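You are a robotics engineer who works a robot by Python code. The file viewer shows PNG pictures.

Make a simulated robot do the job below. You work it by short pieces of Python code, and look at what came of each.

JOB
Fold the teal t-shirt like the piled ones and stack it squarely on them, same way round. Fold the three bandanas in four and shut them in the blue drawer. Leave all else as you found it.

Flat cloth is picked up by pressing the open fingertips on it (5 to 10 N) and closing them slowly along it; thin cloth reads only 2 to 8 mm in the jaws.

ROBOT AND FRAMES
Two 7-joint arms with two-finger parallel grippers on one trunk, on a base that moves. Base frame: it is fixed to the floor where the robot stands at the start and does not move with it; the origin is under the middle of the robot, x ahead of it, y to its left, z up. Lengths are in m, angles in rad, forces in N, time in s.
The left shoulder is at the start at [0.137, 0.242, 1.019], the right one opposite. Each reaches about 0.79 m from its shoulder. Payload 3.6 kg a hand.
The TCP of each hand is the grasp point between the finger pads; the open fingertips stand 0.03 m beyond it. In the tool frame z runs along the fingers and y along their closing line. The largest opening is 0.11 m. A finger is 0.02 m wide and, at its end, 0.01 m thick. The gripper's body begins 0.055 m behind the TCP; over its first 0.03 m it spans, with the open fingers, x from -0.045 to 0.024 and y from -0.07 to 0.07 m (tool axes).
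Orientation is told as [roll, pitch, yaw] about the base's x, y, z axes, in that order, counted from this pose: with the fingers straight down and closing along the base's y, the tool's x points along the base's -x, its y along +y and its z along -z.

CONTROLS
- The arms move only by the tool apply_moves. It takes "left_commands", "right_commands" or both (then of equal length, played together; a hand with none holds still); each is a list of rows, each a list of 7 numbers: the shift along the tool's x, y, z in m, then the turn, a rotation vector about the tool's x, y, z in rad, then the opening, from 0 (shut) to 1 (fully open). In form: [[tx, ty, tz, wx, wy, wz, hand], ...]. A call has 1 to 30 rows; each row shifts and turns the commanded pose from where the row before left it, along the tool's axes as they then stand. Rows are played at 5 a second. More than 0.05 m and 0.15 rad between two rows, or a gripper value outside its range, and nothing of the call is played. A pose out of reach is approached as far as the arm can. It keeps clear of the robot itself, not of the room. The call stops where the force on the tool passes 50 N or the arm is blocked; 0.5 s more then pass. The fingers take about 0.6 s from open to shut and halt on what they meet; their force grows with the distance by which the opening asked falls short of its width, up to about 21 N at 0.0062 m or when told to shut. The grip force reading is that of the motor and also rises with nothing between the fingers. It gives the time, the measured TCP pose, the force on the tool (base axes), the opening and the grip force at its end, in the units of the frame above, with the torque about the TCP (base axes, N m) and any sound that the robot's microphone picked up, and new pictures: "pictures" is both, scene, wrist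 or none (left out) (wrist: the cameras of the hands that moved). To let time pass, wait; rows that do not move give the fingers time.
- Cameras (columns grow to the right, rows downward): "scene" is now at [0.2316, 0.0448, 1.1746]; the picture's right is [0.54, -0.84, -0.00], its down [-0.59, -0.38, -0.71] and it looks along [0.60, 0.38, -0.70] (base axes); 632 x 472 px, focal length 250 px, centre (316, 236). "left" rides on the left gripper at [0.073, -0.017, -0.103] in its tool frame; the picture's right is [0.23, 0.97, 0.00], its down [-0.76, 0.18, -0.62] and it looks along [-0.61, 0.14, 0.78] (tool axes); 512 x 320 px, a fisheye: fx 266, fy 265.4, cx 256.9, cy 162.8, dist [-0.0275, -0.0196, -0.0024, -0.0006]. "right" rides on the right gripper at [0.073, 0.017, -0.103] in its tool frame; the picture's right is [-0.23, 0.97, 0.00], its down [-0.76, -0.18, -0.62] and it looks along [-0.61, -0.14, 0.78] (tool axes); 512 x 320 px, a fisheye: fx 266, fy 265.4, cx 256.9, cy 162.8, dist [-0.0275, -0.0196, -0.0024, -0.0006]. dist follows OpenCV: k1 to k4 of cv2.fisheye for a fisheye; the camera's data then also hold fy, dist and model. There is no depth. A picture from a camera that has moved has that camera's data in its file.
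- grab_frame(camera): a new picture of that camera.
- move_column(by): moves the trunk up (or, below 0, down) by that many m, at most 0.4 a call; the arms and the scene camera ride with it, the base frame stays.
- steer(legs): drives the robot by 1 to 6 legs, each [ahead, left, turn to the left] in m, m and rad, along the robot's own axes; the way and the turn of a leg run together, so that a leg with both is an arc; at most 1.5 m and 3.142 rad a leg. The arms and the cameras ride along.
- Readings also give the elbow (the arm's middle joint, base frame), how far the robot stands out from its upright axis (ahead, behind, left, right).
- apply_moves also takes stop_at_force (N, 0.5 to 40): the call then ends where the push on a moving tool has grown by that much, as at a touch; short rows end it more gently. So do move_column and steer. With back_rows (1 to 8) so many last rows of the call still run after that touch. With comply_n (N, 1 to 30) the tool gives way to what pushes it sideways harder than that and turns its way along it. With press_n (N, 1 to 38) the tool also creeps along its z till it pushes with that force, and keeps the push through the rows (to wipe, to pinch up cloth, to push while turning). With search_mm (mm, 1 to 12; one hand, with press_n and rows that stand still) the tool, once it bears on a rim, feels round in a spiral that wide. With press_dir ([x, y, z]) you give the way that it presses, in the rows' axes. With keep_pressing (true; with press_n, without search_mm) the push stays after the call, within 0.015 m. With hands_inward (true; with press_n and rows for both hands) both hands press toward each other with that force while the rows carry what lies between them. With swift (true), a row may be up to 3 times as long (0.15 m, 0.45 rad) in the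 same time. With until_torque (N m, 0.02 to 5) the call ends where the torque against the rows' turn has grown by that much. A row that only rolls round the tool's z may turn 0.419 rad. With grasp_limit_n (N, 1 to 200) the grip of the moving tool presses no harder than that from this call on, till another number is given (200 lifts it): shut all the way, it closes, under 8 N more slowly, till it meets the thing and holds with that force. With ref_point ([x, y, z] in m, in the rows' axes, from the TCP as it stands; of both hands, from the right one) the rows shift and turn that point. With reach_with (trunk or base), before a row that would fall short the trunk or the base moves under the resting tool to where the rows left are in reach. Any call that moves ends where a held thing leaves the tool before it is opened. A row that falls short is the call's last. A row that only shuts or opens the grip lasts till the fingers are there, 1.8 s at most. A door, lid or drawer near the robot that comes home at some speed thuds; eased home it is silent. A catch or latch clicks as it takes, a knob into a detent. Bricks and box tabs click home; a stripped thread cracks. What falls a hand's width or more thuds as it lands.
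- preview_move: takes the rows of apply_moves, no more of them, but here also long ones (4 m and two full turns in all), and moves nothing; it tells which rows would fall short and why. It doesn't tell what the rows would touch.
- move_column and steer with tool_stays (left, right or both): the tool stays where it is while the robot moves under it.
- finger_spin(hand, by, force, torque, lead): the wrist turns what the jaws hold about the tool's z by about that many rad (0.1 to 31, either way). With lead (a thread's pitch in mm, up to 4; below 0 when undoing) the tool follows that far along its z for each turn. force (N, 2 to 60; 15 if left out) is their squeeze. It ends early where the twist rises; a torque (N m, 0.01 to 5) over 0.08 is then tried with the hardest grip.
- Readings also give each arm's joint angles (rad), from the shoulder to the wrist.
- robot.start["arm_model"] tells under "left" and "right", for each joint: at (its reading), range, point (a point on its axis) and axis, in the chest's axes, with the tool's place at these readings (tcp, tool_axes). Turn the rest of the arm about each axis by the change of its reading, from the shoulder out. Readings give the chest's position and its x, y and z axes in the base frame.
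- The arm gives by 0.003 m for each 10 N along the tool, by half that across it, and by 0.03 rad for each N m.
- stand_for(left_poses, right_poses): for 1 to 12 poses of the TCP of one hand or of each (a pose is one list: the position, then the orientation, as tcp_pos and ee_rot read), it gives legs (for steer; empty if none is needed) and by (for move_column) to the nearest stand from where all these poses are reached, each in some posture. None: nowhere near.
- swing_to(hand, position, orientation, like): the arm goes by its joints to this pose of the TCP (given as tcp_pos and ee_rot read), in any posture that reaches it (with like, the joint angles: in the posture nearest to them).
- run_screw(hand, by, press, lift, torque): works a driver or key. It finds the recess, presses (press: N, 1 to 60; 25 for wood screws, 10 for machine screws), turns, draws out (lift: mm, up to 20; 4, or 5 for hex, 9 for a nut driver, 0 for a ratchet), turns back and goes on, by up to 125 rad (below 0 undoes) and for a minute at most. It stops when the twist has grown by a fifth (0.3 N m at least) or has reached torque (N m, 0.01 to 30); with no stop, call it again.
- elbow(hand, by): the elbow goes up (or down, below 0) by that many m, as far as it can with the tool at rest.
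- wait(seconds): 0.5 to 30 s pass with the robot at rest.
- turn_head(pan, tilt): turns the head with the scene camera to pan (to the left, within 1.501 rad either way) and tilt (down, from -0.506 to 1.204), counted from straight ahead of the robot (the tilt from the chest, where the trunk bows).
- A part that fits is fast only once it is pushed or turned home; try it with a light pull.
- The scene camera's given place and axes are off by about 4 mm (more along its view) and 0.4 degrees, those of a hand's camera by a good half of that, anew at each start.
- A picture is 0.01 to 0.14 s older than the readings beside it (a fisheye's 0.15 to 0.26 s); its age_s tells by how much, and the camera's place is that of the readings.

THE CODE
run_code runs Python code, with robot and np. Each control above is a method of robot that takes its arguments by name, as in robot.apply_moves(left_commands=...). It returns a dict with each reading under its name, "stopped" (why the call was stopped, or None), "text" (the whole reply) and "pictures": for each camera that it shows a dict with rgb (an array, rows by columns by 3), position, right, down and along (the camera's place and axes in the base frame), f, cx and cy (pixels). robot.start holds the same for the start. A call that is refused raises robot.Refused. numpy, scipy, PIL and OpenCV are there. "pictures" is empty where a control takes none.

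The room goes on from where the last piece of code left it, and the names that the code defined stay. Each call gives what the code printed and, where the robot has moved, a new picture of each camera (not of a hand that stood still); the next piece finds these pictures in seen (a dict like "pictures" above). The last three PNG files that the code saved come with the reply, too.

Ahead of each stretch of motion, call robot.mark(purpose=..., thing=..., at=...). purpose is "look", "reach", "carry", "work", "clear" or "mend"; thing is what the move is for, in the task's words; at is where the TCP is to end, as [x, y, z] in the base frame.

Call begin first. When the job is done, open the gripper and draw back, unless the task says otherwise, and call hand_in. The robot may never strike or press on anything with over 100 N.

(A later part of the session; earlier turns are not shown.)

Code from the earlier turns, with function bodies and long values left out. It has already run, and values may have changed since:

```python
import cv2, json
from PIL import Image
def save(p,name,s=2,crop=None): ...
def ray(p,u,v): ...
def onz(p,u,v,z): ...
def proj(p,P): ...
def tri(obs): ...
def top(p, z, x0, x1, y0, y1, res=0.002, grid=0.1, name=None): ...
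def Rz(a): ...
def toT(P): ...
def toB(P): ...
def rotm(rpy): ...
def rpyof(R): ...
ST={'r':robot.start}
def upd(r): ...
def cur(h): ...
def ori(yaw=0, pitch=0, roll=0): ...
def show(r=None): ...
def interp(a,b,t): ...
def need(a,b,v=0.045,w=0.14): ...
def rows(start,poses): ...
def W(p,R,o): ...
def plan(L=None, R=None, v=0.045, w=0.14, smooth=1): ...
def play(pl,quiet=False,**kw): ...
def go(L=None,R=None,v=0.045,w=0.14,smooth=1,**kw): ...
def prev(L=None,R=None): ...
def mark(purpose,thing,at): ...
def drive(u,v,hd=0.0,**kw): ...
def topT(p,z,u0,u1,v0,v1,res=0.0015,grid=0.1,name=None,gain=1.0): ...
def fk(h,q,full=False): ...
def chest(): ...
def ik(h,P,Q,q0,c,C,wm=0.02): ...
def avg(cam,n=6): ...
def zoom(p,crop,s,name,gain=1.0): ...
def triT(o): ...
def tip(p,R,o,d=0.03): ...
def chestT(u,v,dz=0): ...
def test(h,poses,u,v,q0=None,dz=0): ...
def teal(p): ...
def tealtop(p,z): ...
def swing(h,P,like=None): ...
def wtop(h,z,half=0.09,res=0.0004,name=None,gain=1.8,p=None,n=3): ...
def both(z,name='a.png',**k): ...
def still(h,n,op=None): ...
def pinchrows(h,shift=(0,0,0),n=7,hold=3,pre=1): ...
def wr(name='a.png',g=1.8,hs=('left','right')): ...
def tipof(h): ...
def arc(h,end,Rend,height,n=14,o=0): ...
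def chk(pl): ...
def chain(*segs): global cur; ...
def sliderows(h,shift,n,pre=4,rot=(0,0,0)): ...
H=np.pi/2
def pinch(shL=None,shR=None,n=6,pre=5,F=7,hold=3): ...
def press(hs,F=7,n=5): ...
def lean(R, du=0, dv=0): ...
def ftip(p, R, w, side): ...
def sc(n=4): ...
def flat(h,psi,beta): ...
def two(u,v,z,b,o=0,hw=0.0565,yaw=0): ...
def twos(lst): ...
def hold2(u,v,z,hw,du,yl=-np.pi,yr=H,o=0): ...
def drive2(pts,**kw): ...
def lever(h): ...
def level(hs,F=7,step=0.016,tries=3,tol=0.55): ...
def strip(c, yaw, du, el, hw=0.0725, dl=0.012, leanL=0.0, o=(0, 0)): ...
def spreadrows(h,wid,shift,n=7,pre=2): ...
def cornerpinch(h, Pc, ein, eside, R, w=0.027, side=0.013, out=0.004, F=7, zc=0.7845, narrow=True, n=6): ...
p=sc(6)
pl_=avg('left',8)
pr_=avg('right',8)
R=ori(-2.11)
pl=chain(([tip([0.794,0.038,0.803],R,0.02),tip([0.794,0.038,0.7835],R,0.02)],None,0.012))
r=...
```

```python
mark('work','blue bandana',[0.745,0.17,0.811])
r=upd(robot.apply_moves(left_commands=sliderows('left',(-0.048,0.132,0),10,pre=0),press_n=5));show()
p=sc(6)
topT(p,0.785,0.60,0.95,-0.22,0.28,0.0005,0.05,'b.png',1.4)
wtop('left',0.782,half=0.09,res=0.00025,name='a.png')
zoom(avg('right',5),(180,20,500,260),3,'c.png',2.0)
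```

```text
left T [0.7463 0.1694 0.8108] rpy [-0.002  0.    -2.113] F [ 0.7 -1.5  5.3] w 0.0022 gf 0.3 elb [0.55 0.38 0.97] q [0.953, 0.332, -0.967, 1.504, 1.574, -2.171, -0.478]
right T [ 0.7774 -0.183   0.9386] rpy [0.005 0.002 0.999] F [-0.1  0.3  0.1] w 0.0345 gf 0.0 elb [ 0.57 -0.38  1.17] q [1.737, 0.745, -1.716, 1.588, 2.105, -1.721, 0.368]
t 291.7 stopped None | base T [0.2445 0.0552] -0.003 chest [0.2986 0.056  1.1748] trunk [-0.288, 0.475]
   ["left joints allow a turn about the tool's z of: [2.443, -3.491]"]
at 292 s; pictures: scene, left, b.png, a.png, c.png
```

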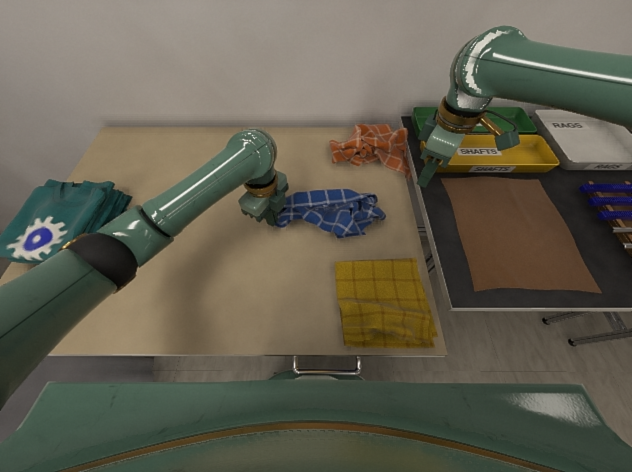

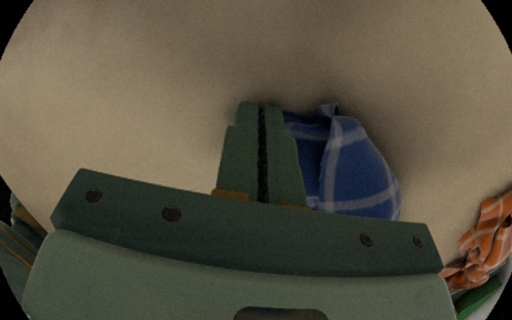

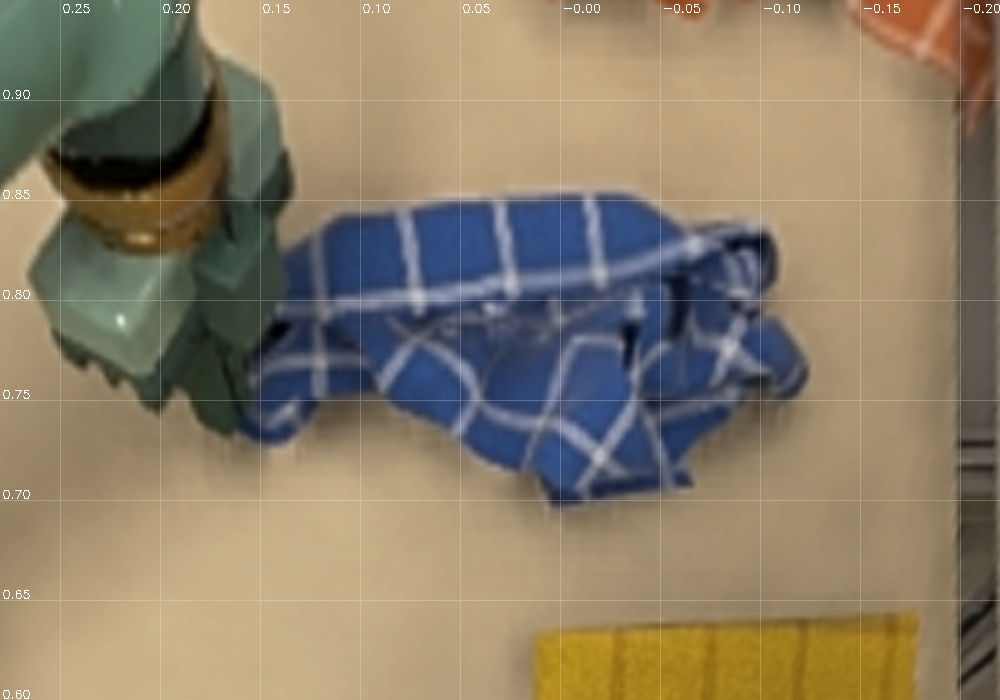

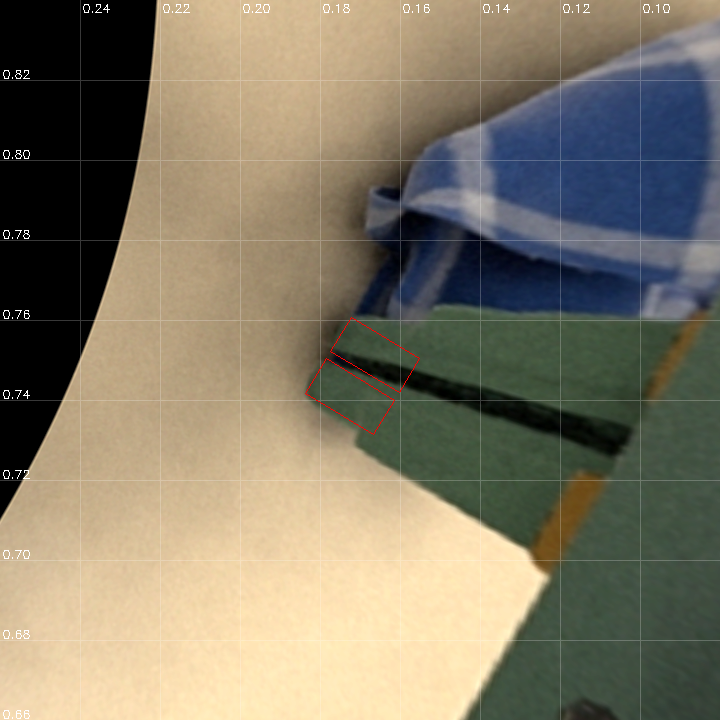

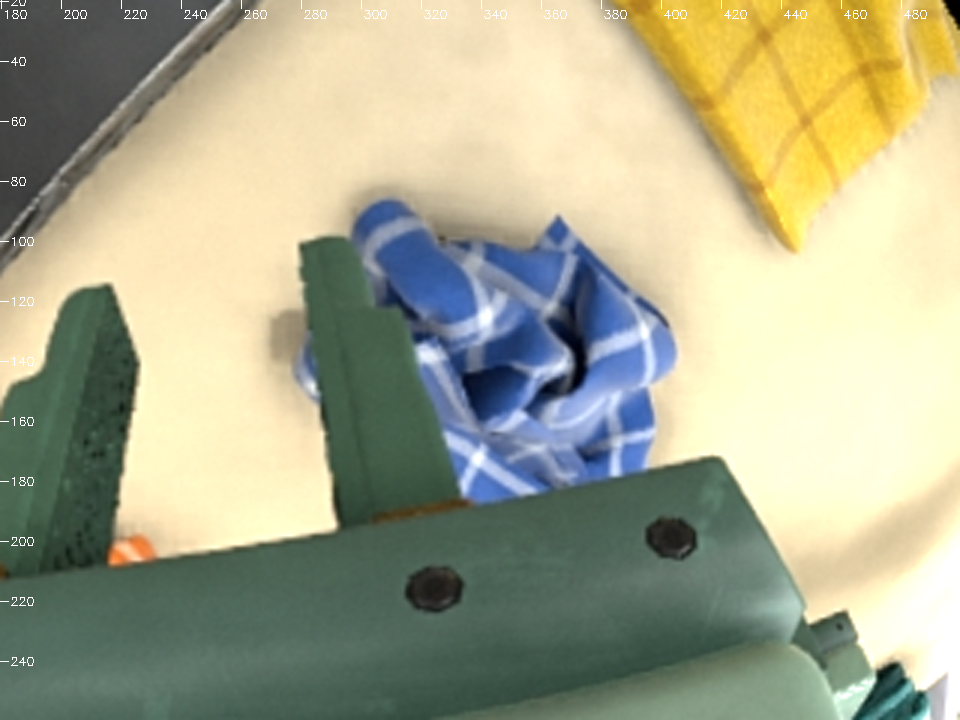

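```python
ein=np.array([0.57,-0.82,0]);ein/=np.linalg.norm(ein)
R=ori(np.arctan2(ein[1],ein[0])-H)
mark('reach','blue bandana corner',[0.756,0.157,0.811])
go([tip([0.7463,0.1694,0.792],cur('left')[1],0.03),ftip([0.7465,0.1715,0.806],R,0.026,-ein)],None,v=0.012)
pl_=avg('left',6)
wtop('left',0.782,half=0.07,res=0.0002,name='a.png',p=pl_)
zoom(pl_,(200,60,380,220),5,'c.png',2.0)
p=sc(6)
topT(p,0.785,0.60,0.95,-0.22,0.28,0.0005,0.05,'b.png',1.4)
```

```text
left T [0.7564 0.1574 0.8347] rpy [-0.005 -0.002 -2.53 ] F [-0.1 -0.1  0. ] w 0.0263 gf 0.1 elb [0.56 0.37 0.98] q [1.019, 0.298, -0.977, 1.478, 1.648, -2.231, -0.841]
right T [ 0.7778 -0.1829  0.9386] rpy [0.005 0.002 0.999] F [-0.1  0.5  0.1] w 0.0345 gf 0.0 elb [ 0.57 -0.38  1.17] q [1.737, 0.745, -1.716, 1.588, 2.105, -1.721, 0.368]
t 293.3 stopped None | base T [0.2445 0.0552] -0.003 chest [0.2991 0.0561 1.1748] trunk [-0.288, 0.475]
   ["left joints allow a turn about the tool's z of: [2.094, -3.84]"]
at 293 s; pictures: scene, left, a.png, c.png, b.png
```

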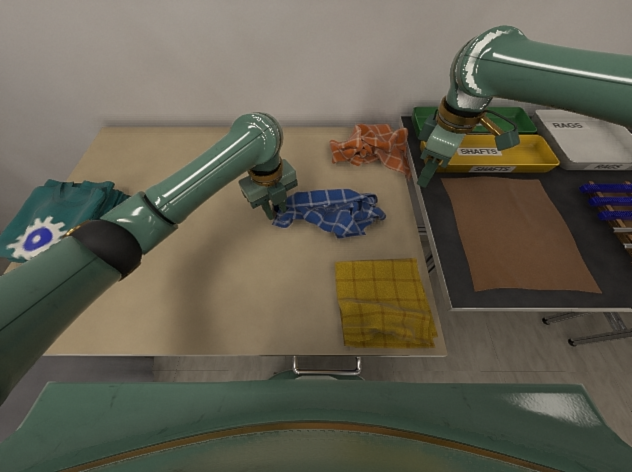

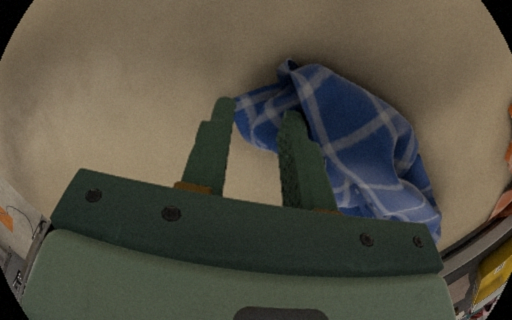

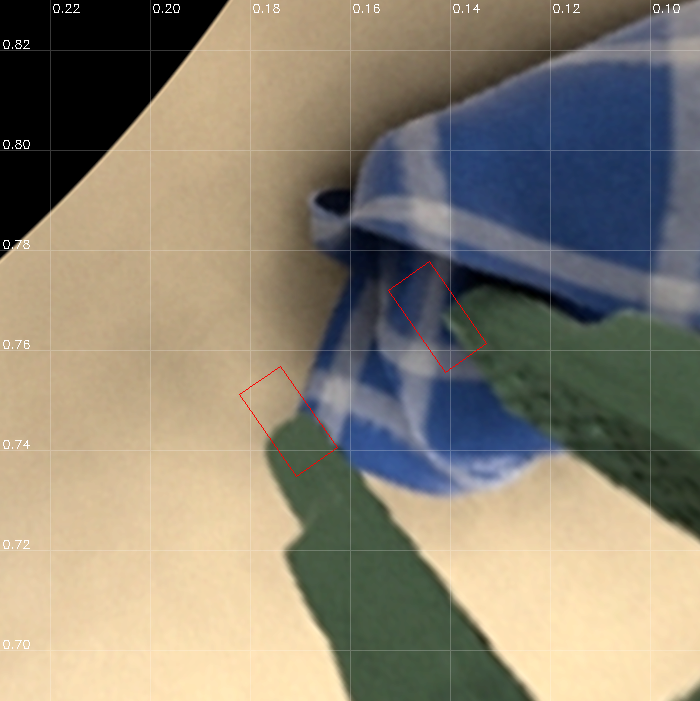

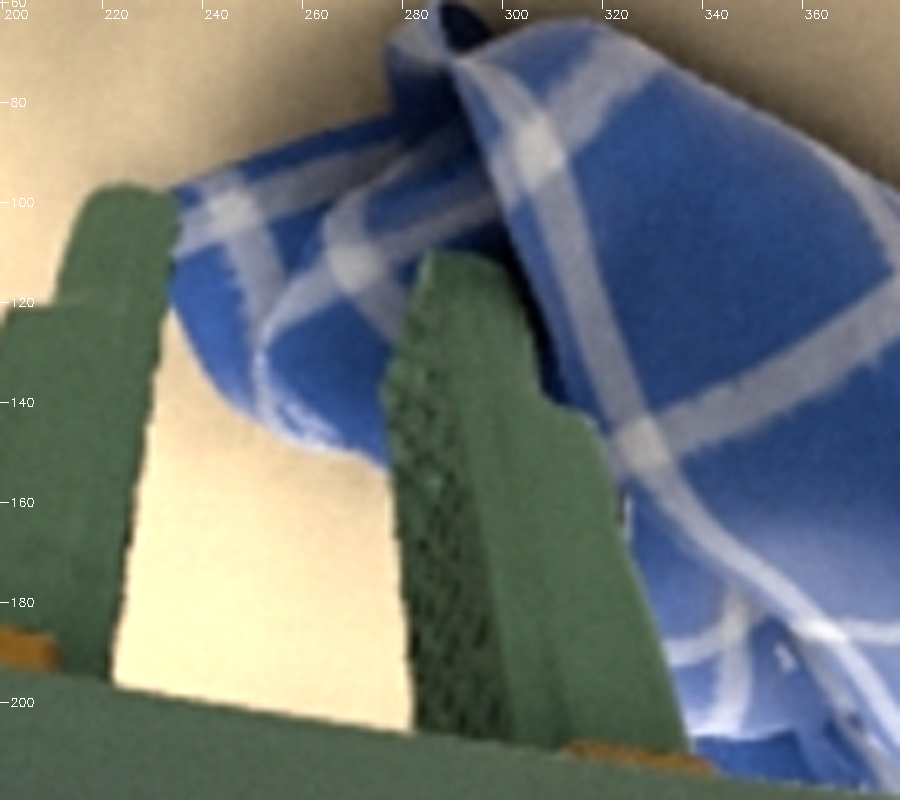

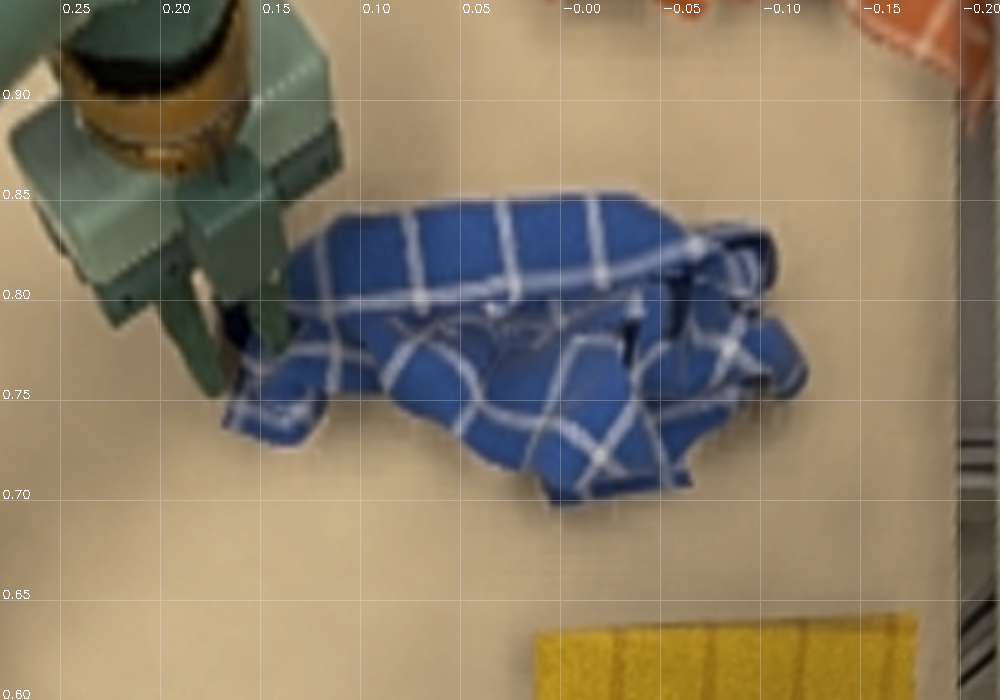

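```python
ein=np.array([0.48,-0.88,0]);ein/=np.linalg.norm(ein)
R=ori(np.arctan2(ein[1],ein[0])-H)
mark('reach','blue bandana corner',[0.754,0.149,0.811])
go([ftip([0.7455,0.1645,0.797],R,0.026,-ein),ftip([0.7455,0.1645,0.7835],R,0.026,-ein)],None,v=0.01,quiet=True)
r=press(['left'],7,4)
if r['left_force'][2]<3: r=press(['left'],7,4)
level(['left'],7,0.014)
wtop('left',0.782,half=0.06,res=0.0002,name='a.png')
print(tipof('left'))
```

```text
{'left': (array([0.7546, 0.1485, 0.781 ]), 8.2)}
levers {'left': 0.82}
levers {'left': -0.07}
[0.7545 0.1484 0.7809]
at 297 s; pictures: scene, left, a.png
```

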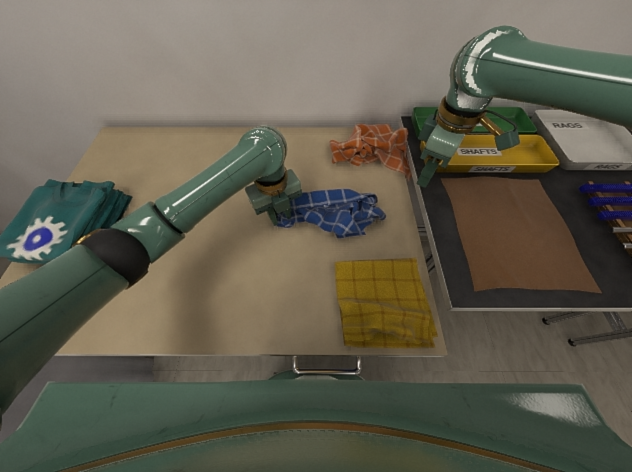

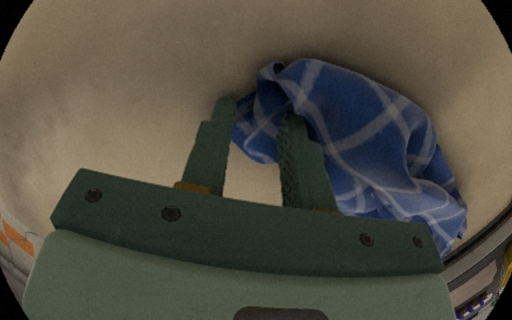

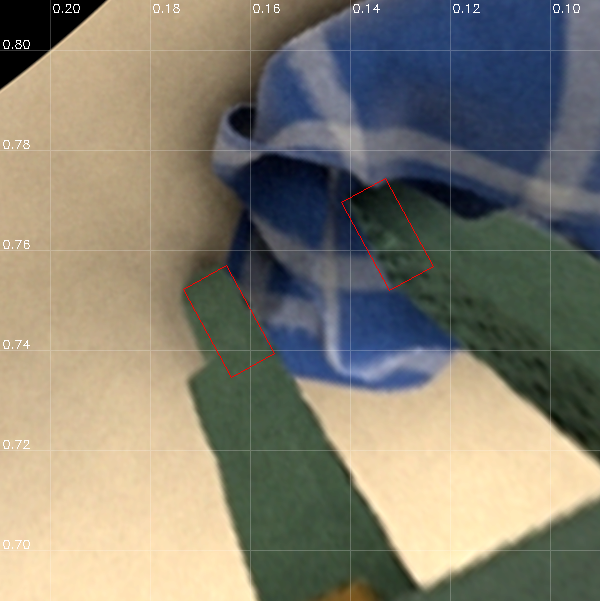

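```python
mark('work','blue bandana corner',[0.757,0.144,0.811])
pinch(tuple(ein*0.003),None,n=6,pre=0,F=7)
if ST['r']['left_width']>0.0012:
    mark('work','blue bandana',[0.75,0.16,0.845])
    go([tip(tipof('left')+[-0.004,0.012,0.035],cur('left')[1],0)],None,v=0.02)
wr('a.png',hs=('left',))
```

```text
left T [0.7552 0.1461 0.8113] rpy [ 0.016  0.005 -2.643] F [0.5 0.9 5.8] w 0.0026 gf 7.4 elb [0.55 0.36 0.97] q [0.977, 0.267, -0.979, 1.438, 1.534, -2.136, -1.026]
right T [ 0.7774 -0.1828  0.9387] rpy [0.005 0.002 0.999] F [-0.2  0.2  0.1] w 0.0345 gf 0.0 elb [ 0.57 -0.38  1.17] q [1.737, 0.745, -1.716, 1.588, 2.105, -1.721, 0.368]
t 304.3 stopped None | base T [0.2445 0.0552] -0.003 chest [0.2985 0.056  1.1749] trunk [-0.288, 0.475]
   ["left joints allow a turn about the tool's z of: [1.92, -4.014]"]
left T [0.7516 0.1593 0.8429] rpy [ 0.014  0.005 -2.643] F [ 0.2  0.2 -0.5] w 0.0023 gf 6.0 elb [0.56 0.38 0.99] q [1.023, 0.326, -0.984, 1.534, 1.67, -2.232, -0.923]
right T [ 0.7777 -0.1828  0.9387] rpy [0.005 0.002 0.999] F [-0.   0.3  0. ] w 0.0345 gf 0.0 elb [ 0.57 -0.38  1.17] q [1.737, 0.745, -1.716, 1.588, 2.105, -1.723, 0.368]
t 305.4 stopped None | base T [0.2445 0.0552] -0.003 chest [0.299  0.0562 1.1747] trunk [-0.288, 0.475]
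   ["left joints allow a turn about the tool's z of: [2.094, -4.014]"]
at 306 s; pictures: scene, left, a.png
```

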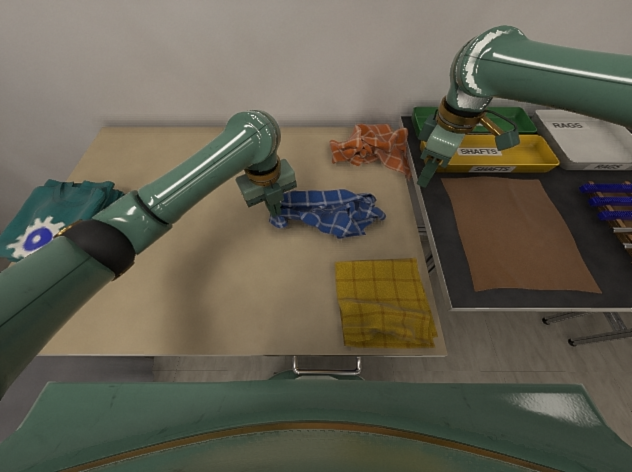

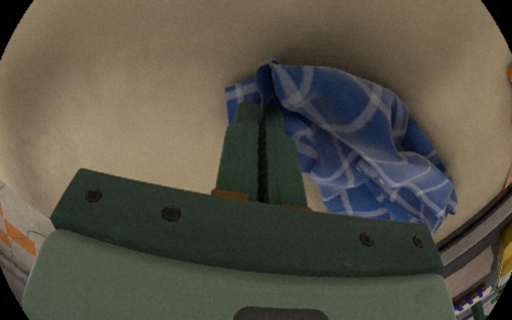

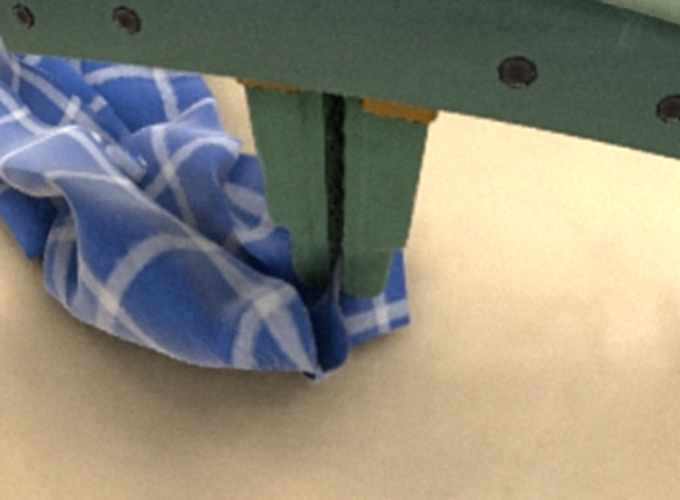

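```python
R1=lean(ori(-2.9),0.35);R2=lean(ori(-np.pi),0.7)
pl=plan([tip([0.80,0.17,1.0],R1,0),tip([0.86,0.17,1.22],R2,0)],None,v=0.04)
print(chk(pl))
test('left',[tip([0.80,0.17,1.0],R1,0),tip([0.86,0.17,1.22],R2,0),tip([0.86,0.17,1.30],lean(ori(-np.pi),0.9),0)],0.2445,0.055,q0=np.array(ST['r']['left_joints']) if 'left_joints' in ST['r'] else None)
print(ST['r'].keys())
```

```text
every row is in reach
True
  l [0.79  0.17  1.028] err 0.000 0.00 [ 1.77  0.53 -1.52  1.76  1.87 -1.84 -1.09] marg 0.75 elb [0.6  0.43 1.19]
  l [0.841 0.17  1.243] err 0.000 0.00 [ 2.09  0.45 -1.38  1.53  1.9  -1.95 -1.45] marg 0.85 elb [0.59 0.41 1.28]
  l [0.837 0.17  1.319] err 0.000 0.00 [ 2.17  0.44 -1.3   1.54  1.8  -1.97 -1.46] marg 0.80 elb [0.58 0.4  1.3 ]
dict_keys(['stopped', 'text', 'time_s', 'left_tcp_pos', 'left_ee_rot', 'left_force', 'left_torque', 'left_width', 'left_grip_force', 'left_joint angles', 'left_elbow', 'right_tcp_pos', 'right_ee_rot', 'right_force', 'right_torque', 'right_width', 'right_grip_force', 'right_joint angles', 'right_elbow', 'trunk travel left (down, up)', 'robot x, y, heading', 'stands out', 'chest position', 'chest axes', 'head pan, tilt', 'pictures', 'arm_model', "right joints allow a turn about the tool's z of", "left joints allow a turn about the tool's z of", 'left_mean force', 'right_mean force'])
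at 306 s; pictures: scene
```

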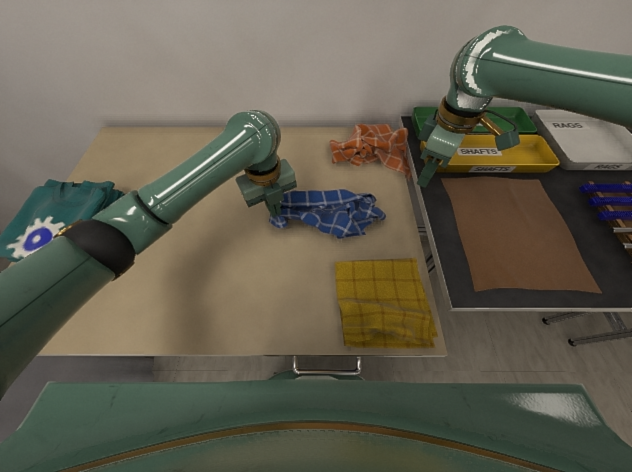

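```python
R3=lean(ori(-np.pi),0.8)
mark('work','blue bandana',[0.82,0.15,1.31])
go([tip([0.79,0.15,1.0],R1,0),tip([0.84,0.15,1.29],R3,0)],None,v=0.045)
p=sc(5);zoom(p,(180,0,480,260),4,'a.png',1.6)
pr_=avg('right',4);save(np.clip(pr_['rgb']*1.8,0,255),'b.png',2)
```

```text
left T [0.819  0.1501 1.3121] rpy [ 0.005  0.794 -3.141] F [ 0.  -0.4 -0.7] w 0.0022 gf 6.2 elb [0.61 0.36 1.26] q [1.962, 0.283, -0.956, 1.504, 1.918, -2.452, -1.246]
right T [ 0.7778 -0.1829  0.9383] rpy [0.005 0.002 0.999] F [ 0.1  0.3 -0.1] w 0.0345 gf 0.1 elb [ 0.57 -0.38  1.17] q [1.733, 0.744, -1.716, 1.585, 2.103, -1.719, 0.367]
t 308.5 stopped None | base T [0.2445 0.0552] -0.003 chest [0.2988 0.056  1.1757] trunk [-0.288, 0.475]
   ["left joints allow a turn about the tool's z of: [1.92, -4.538]"]
at 312 s; pictures: scene, left, a.png, b.png
```

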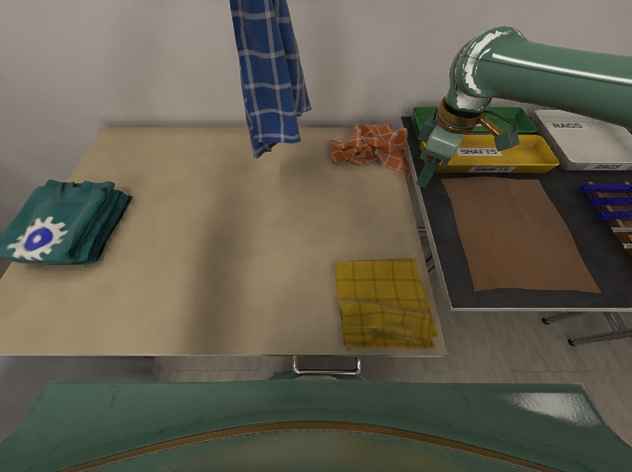

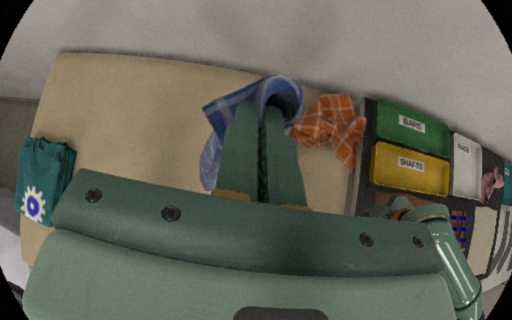

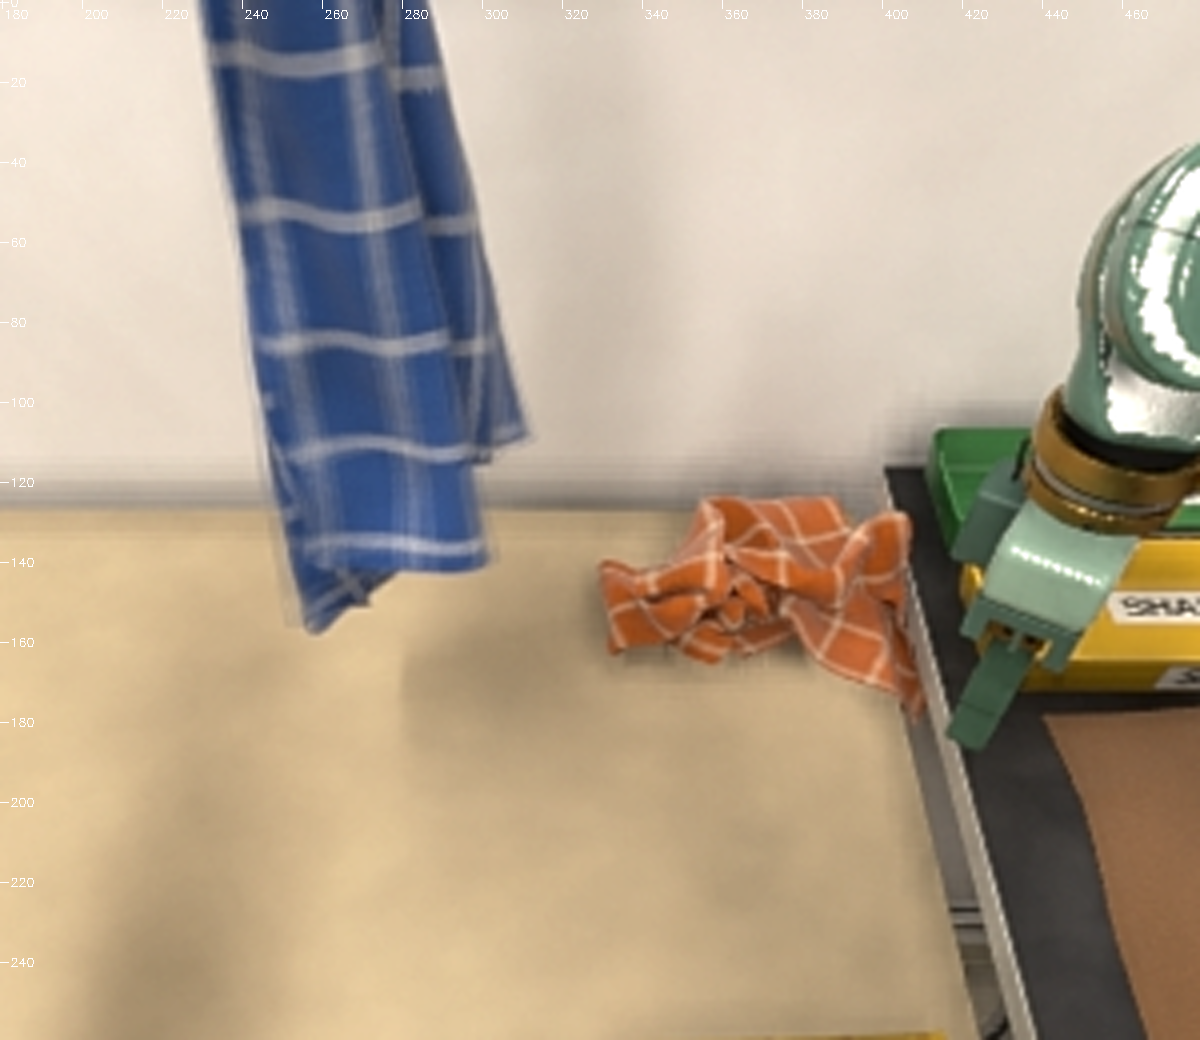

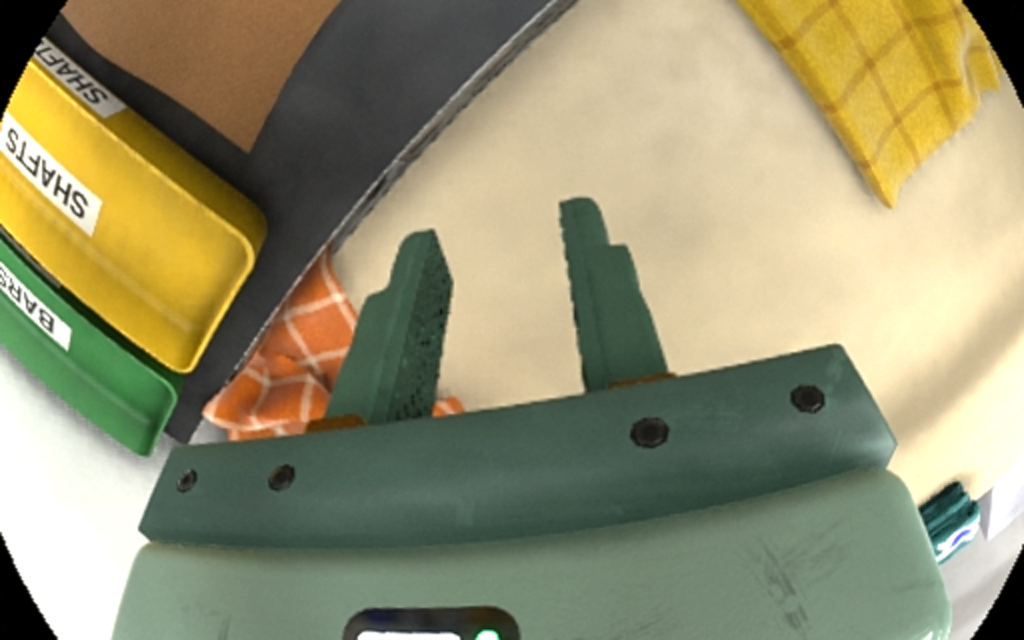

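```python
ims=[]
for i in range(4):
    q=robot.grab_frame(camera='scene')['pictures']['scene'];ims.append(cv2.resize(np.clip(q['rgb'][0:200,210:340]*1.7,0,255).astype(np.uint8),None,fx=3,fy=3,interpolation=cv2.INTER_CUBIC))
Image.fromarray(np.hstack(ims)).save('a.png')
p=sc(1);print(toT(p['position']))
Pt=tipof('left');print(Pt)
for nm,px in (('S',(300,141)),('Q',(311,110)),('R',(259,157))):
    for z in (0.8,0.85,0.9,0.94,0.97):
        X=toT(onz(p,px[0],px[1],z));print(nm,X.round(3),np.linalg.norm(X-Pt).round(3))
qR=np.array(ST['r']['right_joint angles'])
for dv in (0.8,1.2,1.57):
    test('right',[tip([0.83,0.10,0.95],lean(ori(H),0,dv),0),tip([0.83,0.10,0.95],Rz(-0.4)@lean(ori(H),0,dv),0)],0.2445,0.055,q0=qR)
```

```text
[0.3952 0.056  1.3219]
[0.8404 0.1499 1.2911]
S [1.03  0.105 0.8  ] 0.528
S [0.969 0.101 0.85 ] 0.462
S [0.908 0.096 0.9  ] 0.401
S [0.86  0.092 0.94 ] 0.356
S [0.823 0.089 0.97 ] 0.327
Q [1.184 0.073 0.8  ] 0.604
Q [1.108 0.071 0.85 ] 0.522
Q [1.033 0.07  0.9  ] 0.443
Q [0.972 0.068 0.94 ] 0.384
Q [0.927 0.068 0.97 ] 0.343
R [0.961 0.223 0.8  ] 0.511
R [0.906 0.207 0.85 ] 0.45
R [0.852 0.191 0.9  ] 0.393
R [0.809 0.178 0.94 ] 0.354
R [0.776 0.169 0.97 ] 0.328
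  r [0.83  0.078 0.971] err 0.000 0.00 [ 1.25  0.2  -0.9   1.17  1.95 -1.55 -0.4 ] marg 0.60 elb [ 0.6  -0.23  1.04]
  r [0.822 0.08  0.971] err 0.000 0.00 [ 1.25  0.35 -1.08  1.51  1.57 -1.22  0.13] marg 0.75 elb [ 0.59 -0.27  1.04]
  r [0.83  0.072 0.961] err 0.000 0.00 [ 1.    0.15 -0.58  1.14  2.04 -1.49 -0.73] marg 0.56 elb [ 0.57 -0.22  0.98]
  r [0.819 0.074 0.961] err 0.000 0.00 [ 0.97  0.4  -0.91  1.57  1.56 -0.8  -0.31] marg 0.80 elb [ 0.54 -0.29  0.98]
  r [0.83 0.07 0.95] err 0.000 0.00 [ 0.89  0.01 -0.29  0.94  2.23 -1.6  -1.02] marg 0.41 elb [ 0.55 -0.18  0.96]
  r [0.818 0.072 0.95 ] err 0.000 0.00 [ 0.65  0.19 -0.53  1.45  1.92 -0.81 -1.01] marg 0.60 elb [ 0.49 -0.23  0.91]
at 312 s; pictures: a.png
```

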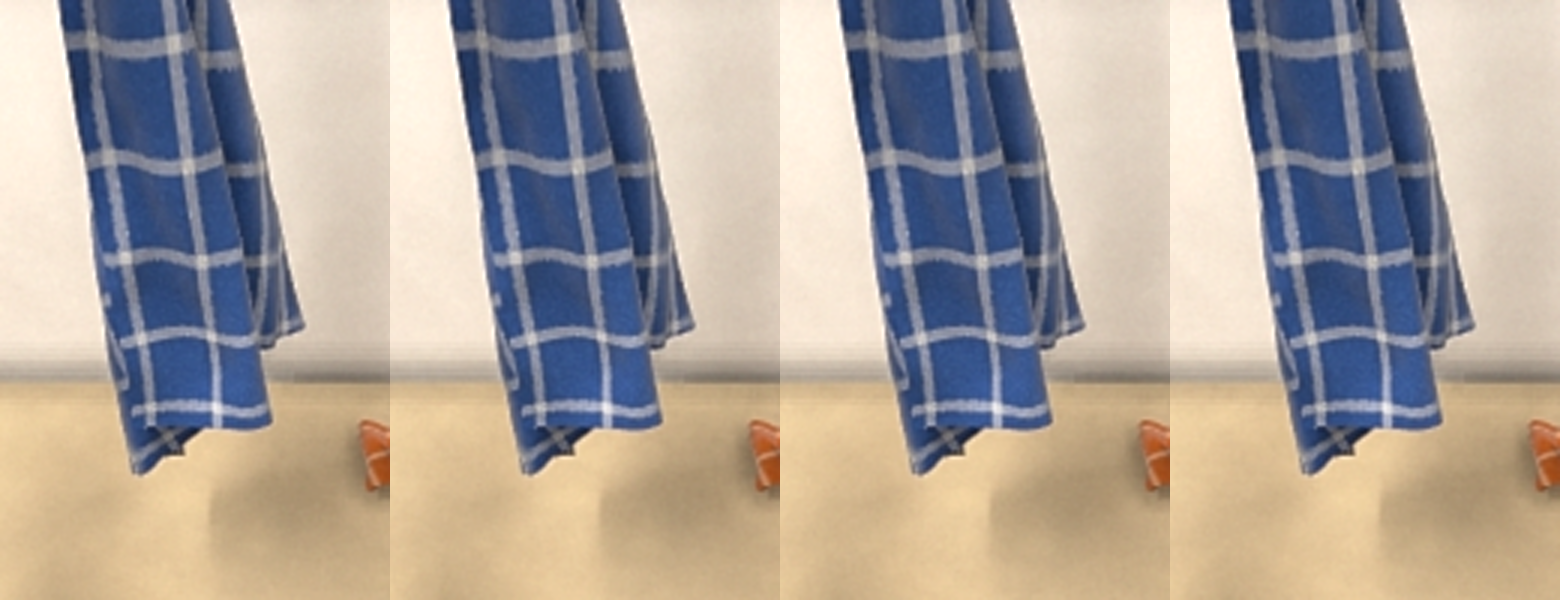

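```python
RL=Rz(-0.75)@lean(ori(-np.pi),0.8)
RR=Rz(-0.2)@lean(ori(H),0,1.4)
pl=plan([tip([0.80,0.21,1.295],RL,0)],[tip([0.79,-0.05,0.965],RR,0.45)],v=0.03,w=0.12)
print(len(pl['left']))
if chk(pl):
    mark('reach','blue bandana second corner',[0.785,-0.08,0.97])
    play(pl)
    p=sc(1);zoom(p,(180,0,480,260),4,'a.png',1.6)
    pr_=avg('right',1);save(np.clip(pr_['rgb'][::-1,::-1]*1.8,0,255),'b.png',2)
```

```text
14
every row is in reach
left T [0.7838 0.2253 1.3147] rpy [-0.004  0.803  2.392] F [ 0.3 -0.3 -0.5] w 0.0022 gf 6.7 elb [0.6  0.43 1.19] q [1.723, 0.496, -0.508, 1.614, 2.215, -2.361, -2.058]
right T [ 0.784  -0.079   0.9702] rpy [ 0.009 -1.396  1.366] F [-0.1  0.3  0.1] w 0.0485 gf 0.1 elb [ 0.49 -0.39  1.01] q [0.902, 0.799, -0.878, 1.56, 2.606, -0.979, -1.119]
t 314.9 stopped None | base T [0.2445 0.0552] -0.003 chest [0.2986 0.0562 1.1747] trunk [-0.288, 0.475]
   ["left joints allow a turn about the tool's z of: [1.222, -6.109]", "right joints allow a turn about the tool's z of: [4.363, -2.443]"]
at 316 s; pictures: scene, right, left, a.png, b.png
```

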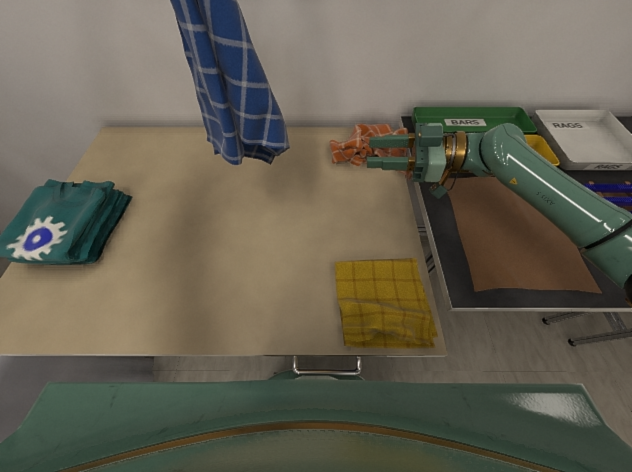

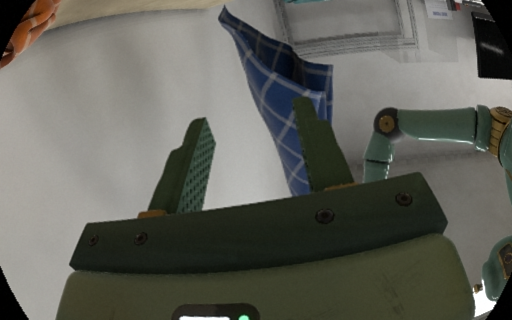

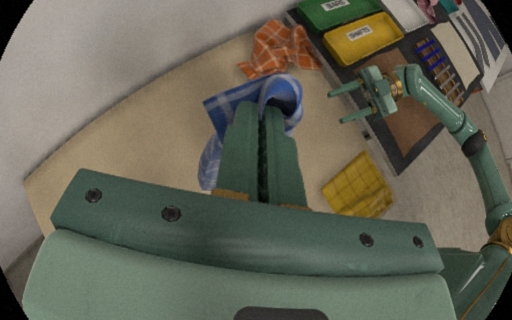

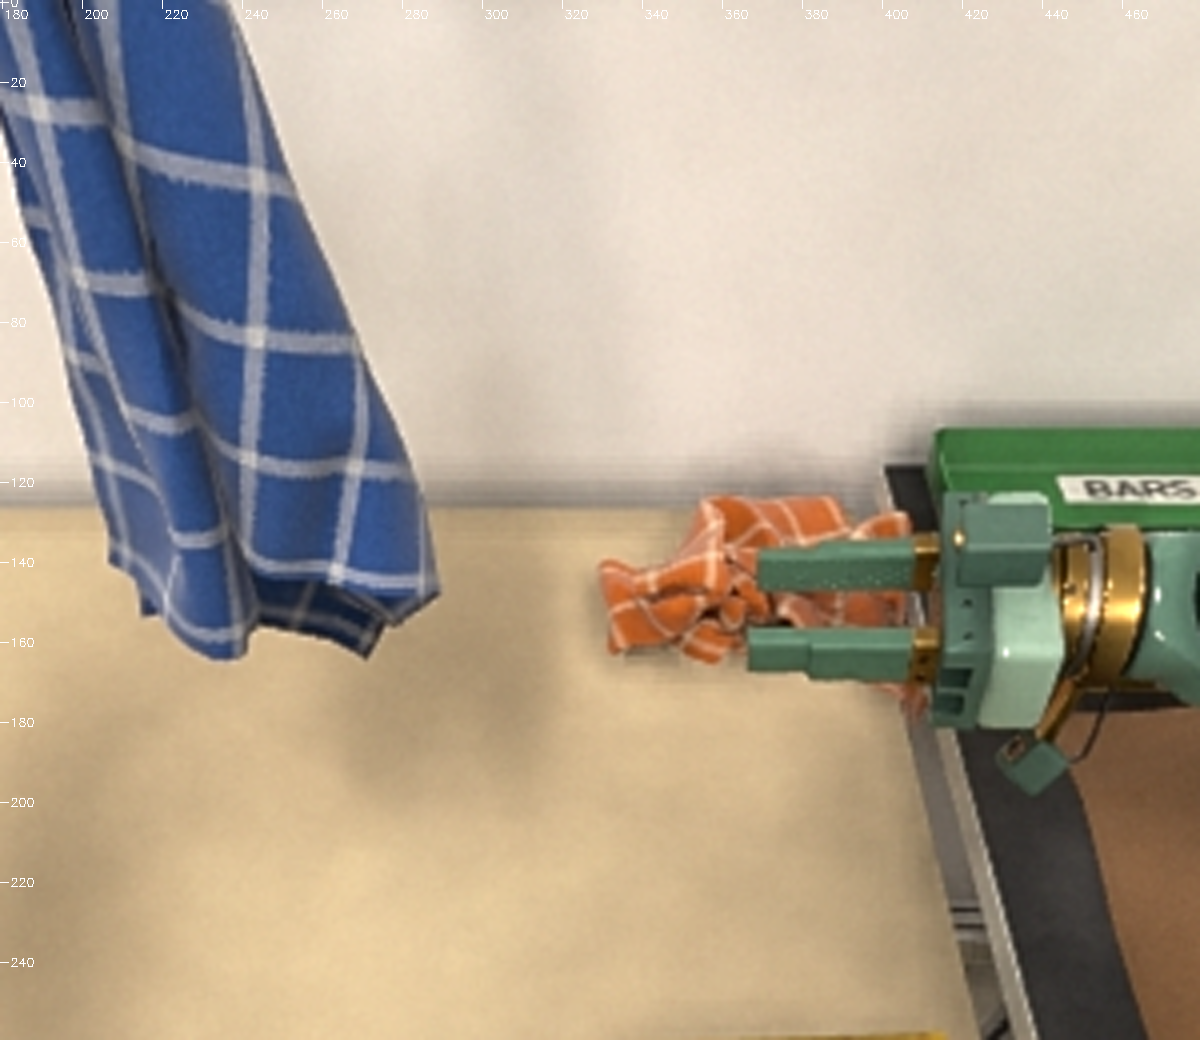

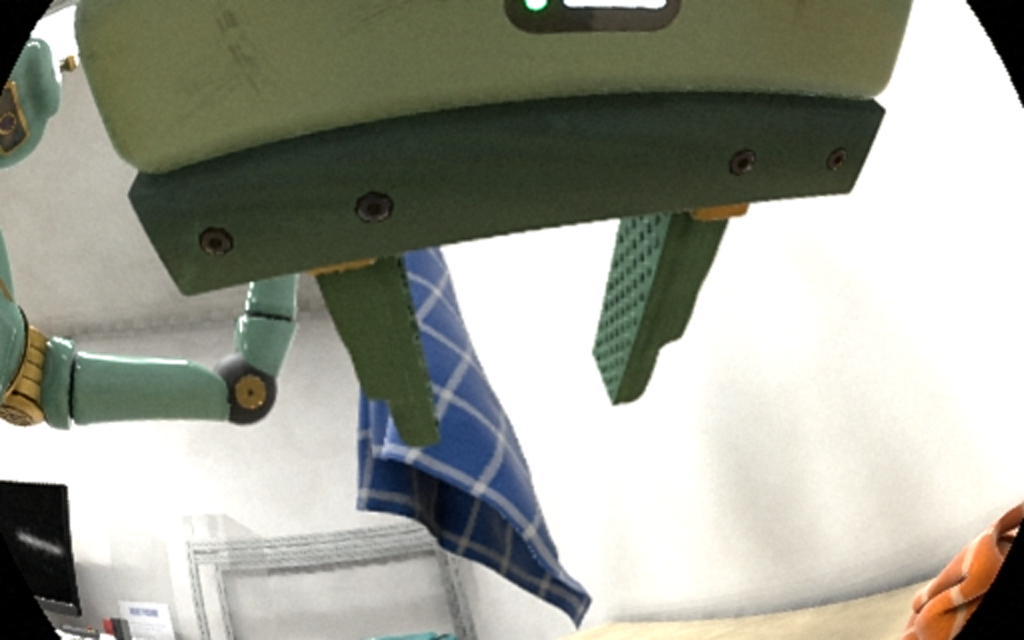

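```python
import time;time.sleep(2)
p=sc(4);zoom(p,(180,70,310,180),9,'a.png',2.0)
pr_=avg('right',4);zoom(pr_,(205,0,355,150),7,'b.png',2.3)
pl_=avg('left',4);zoom(pl_,(180,50,330,200),6,'c.png',1.8)
```

```text
at 316 s; pictures: a.png, b.png, c.png
```

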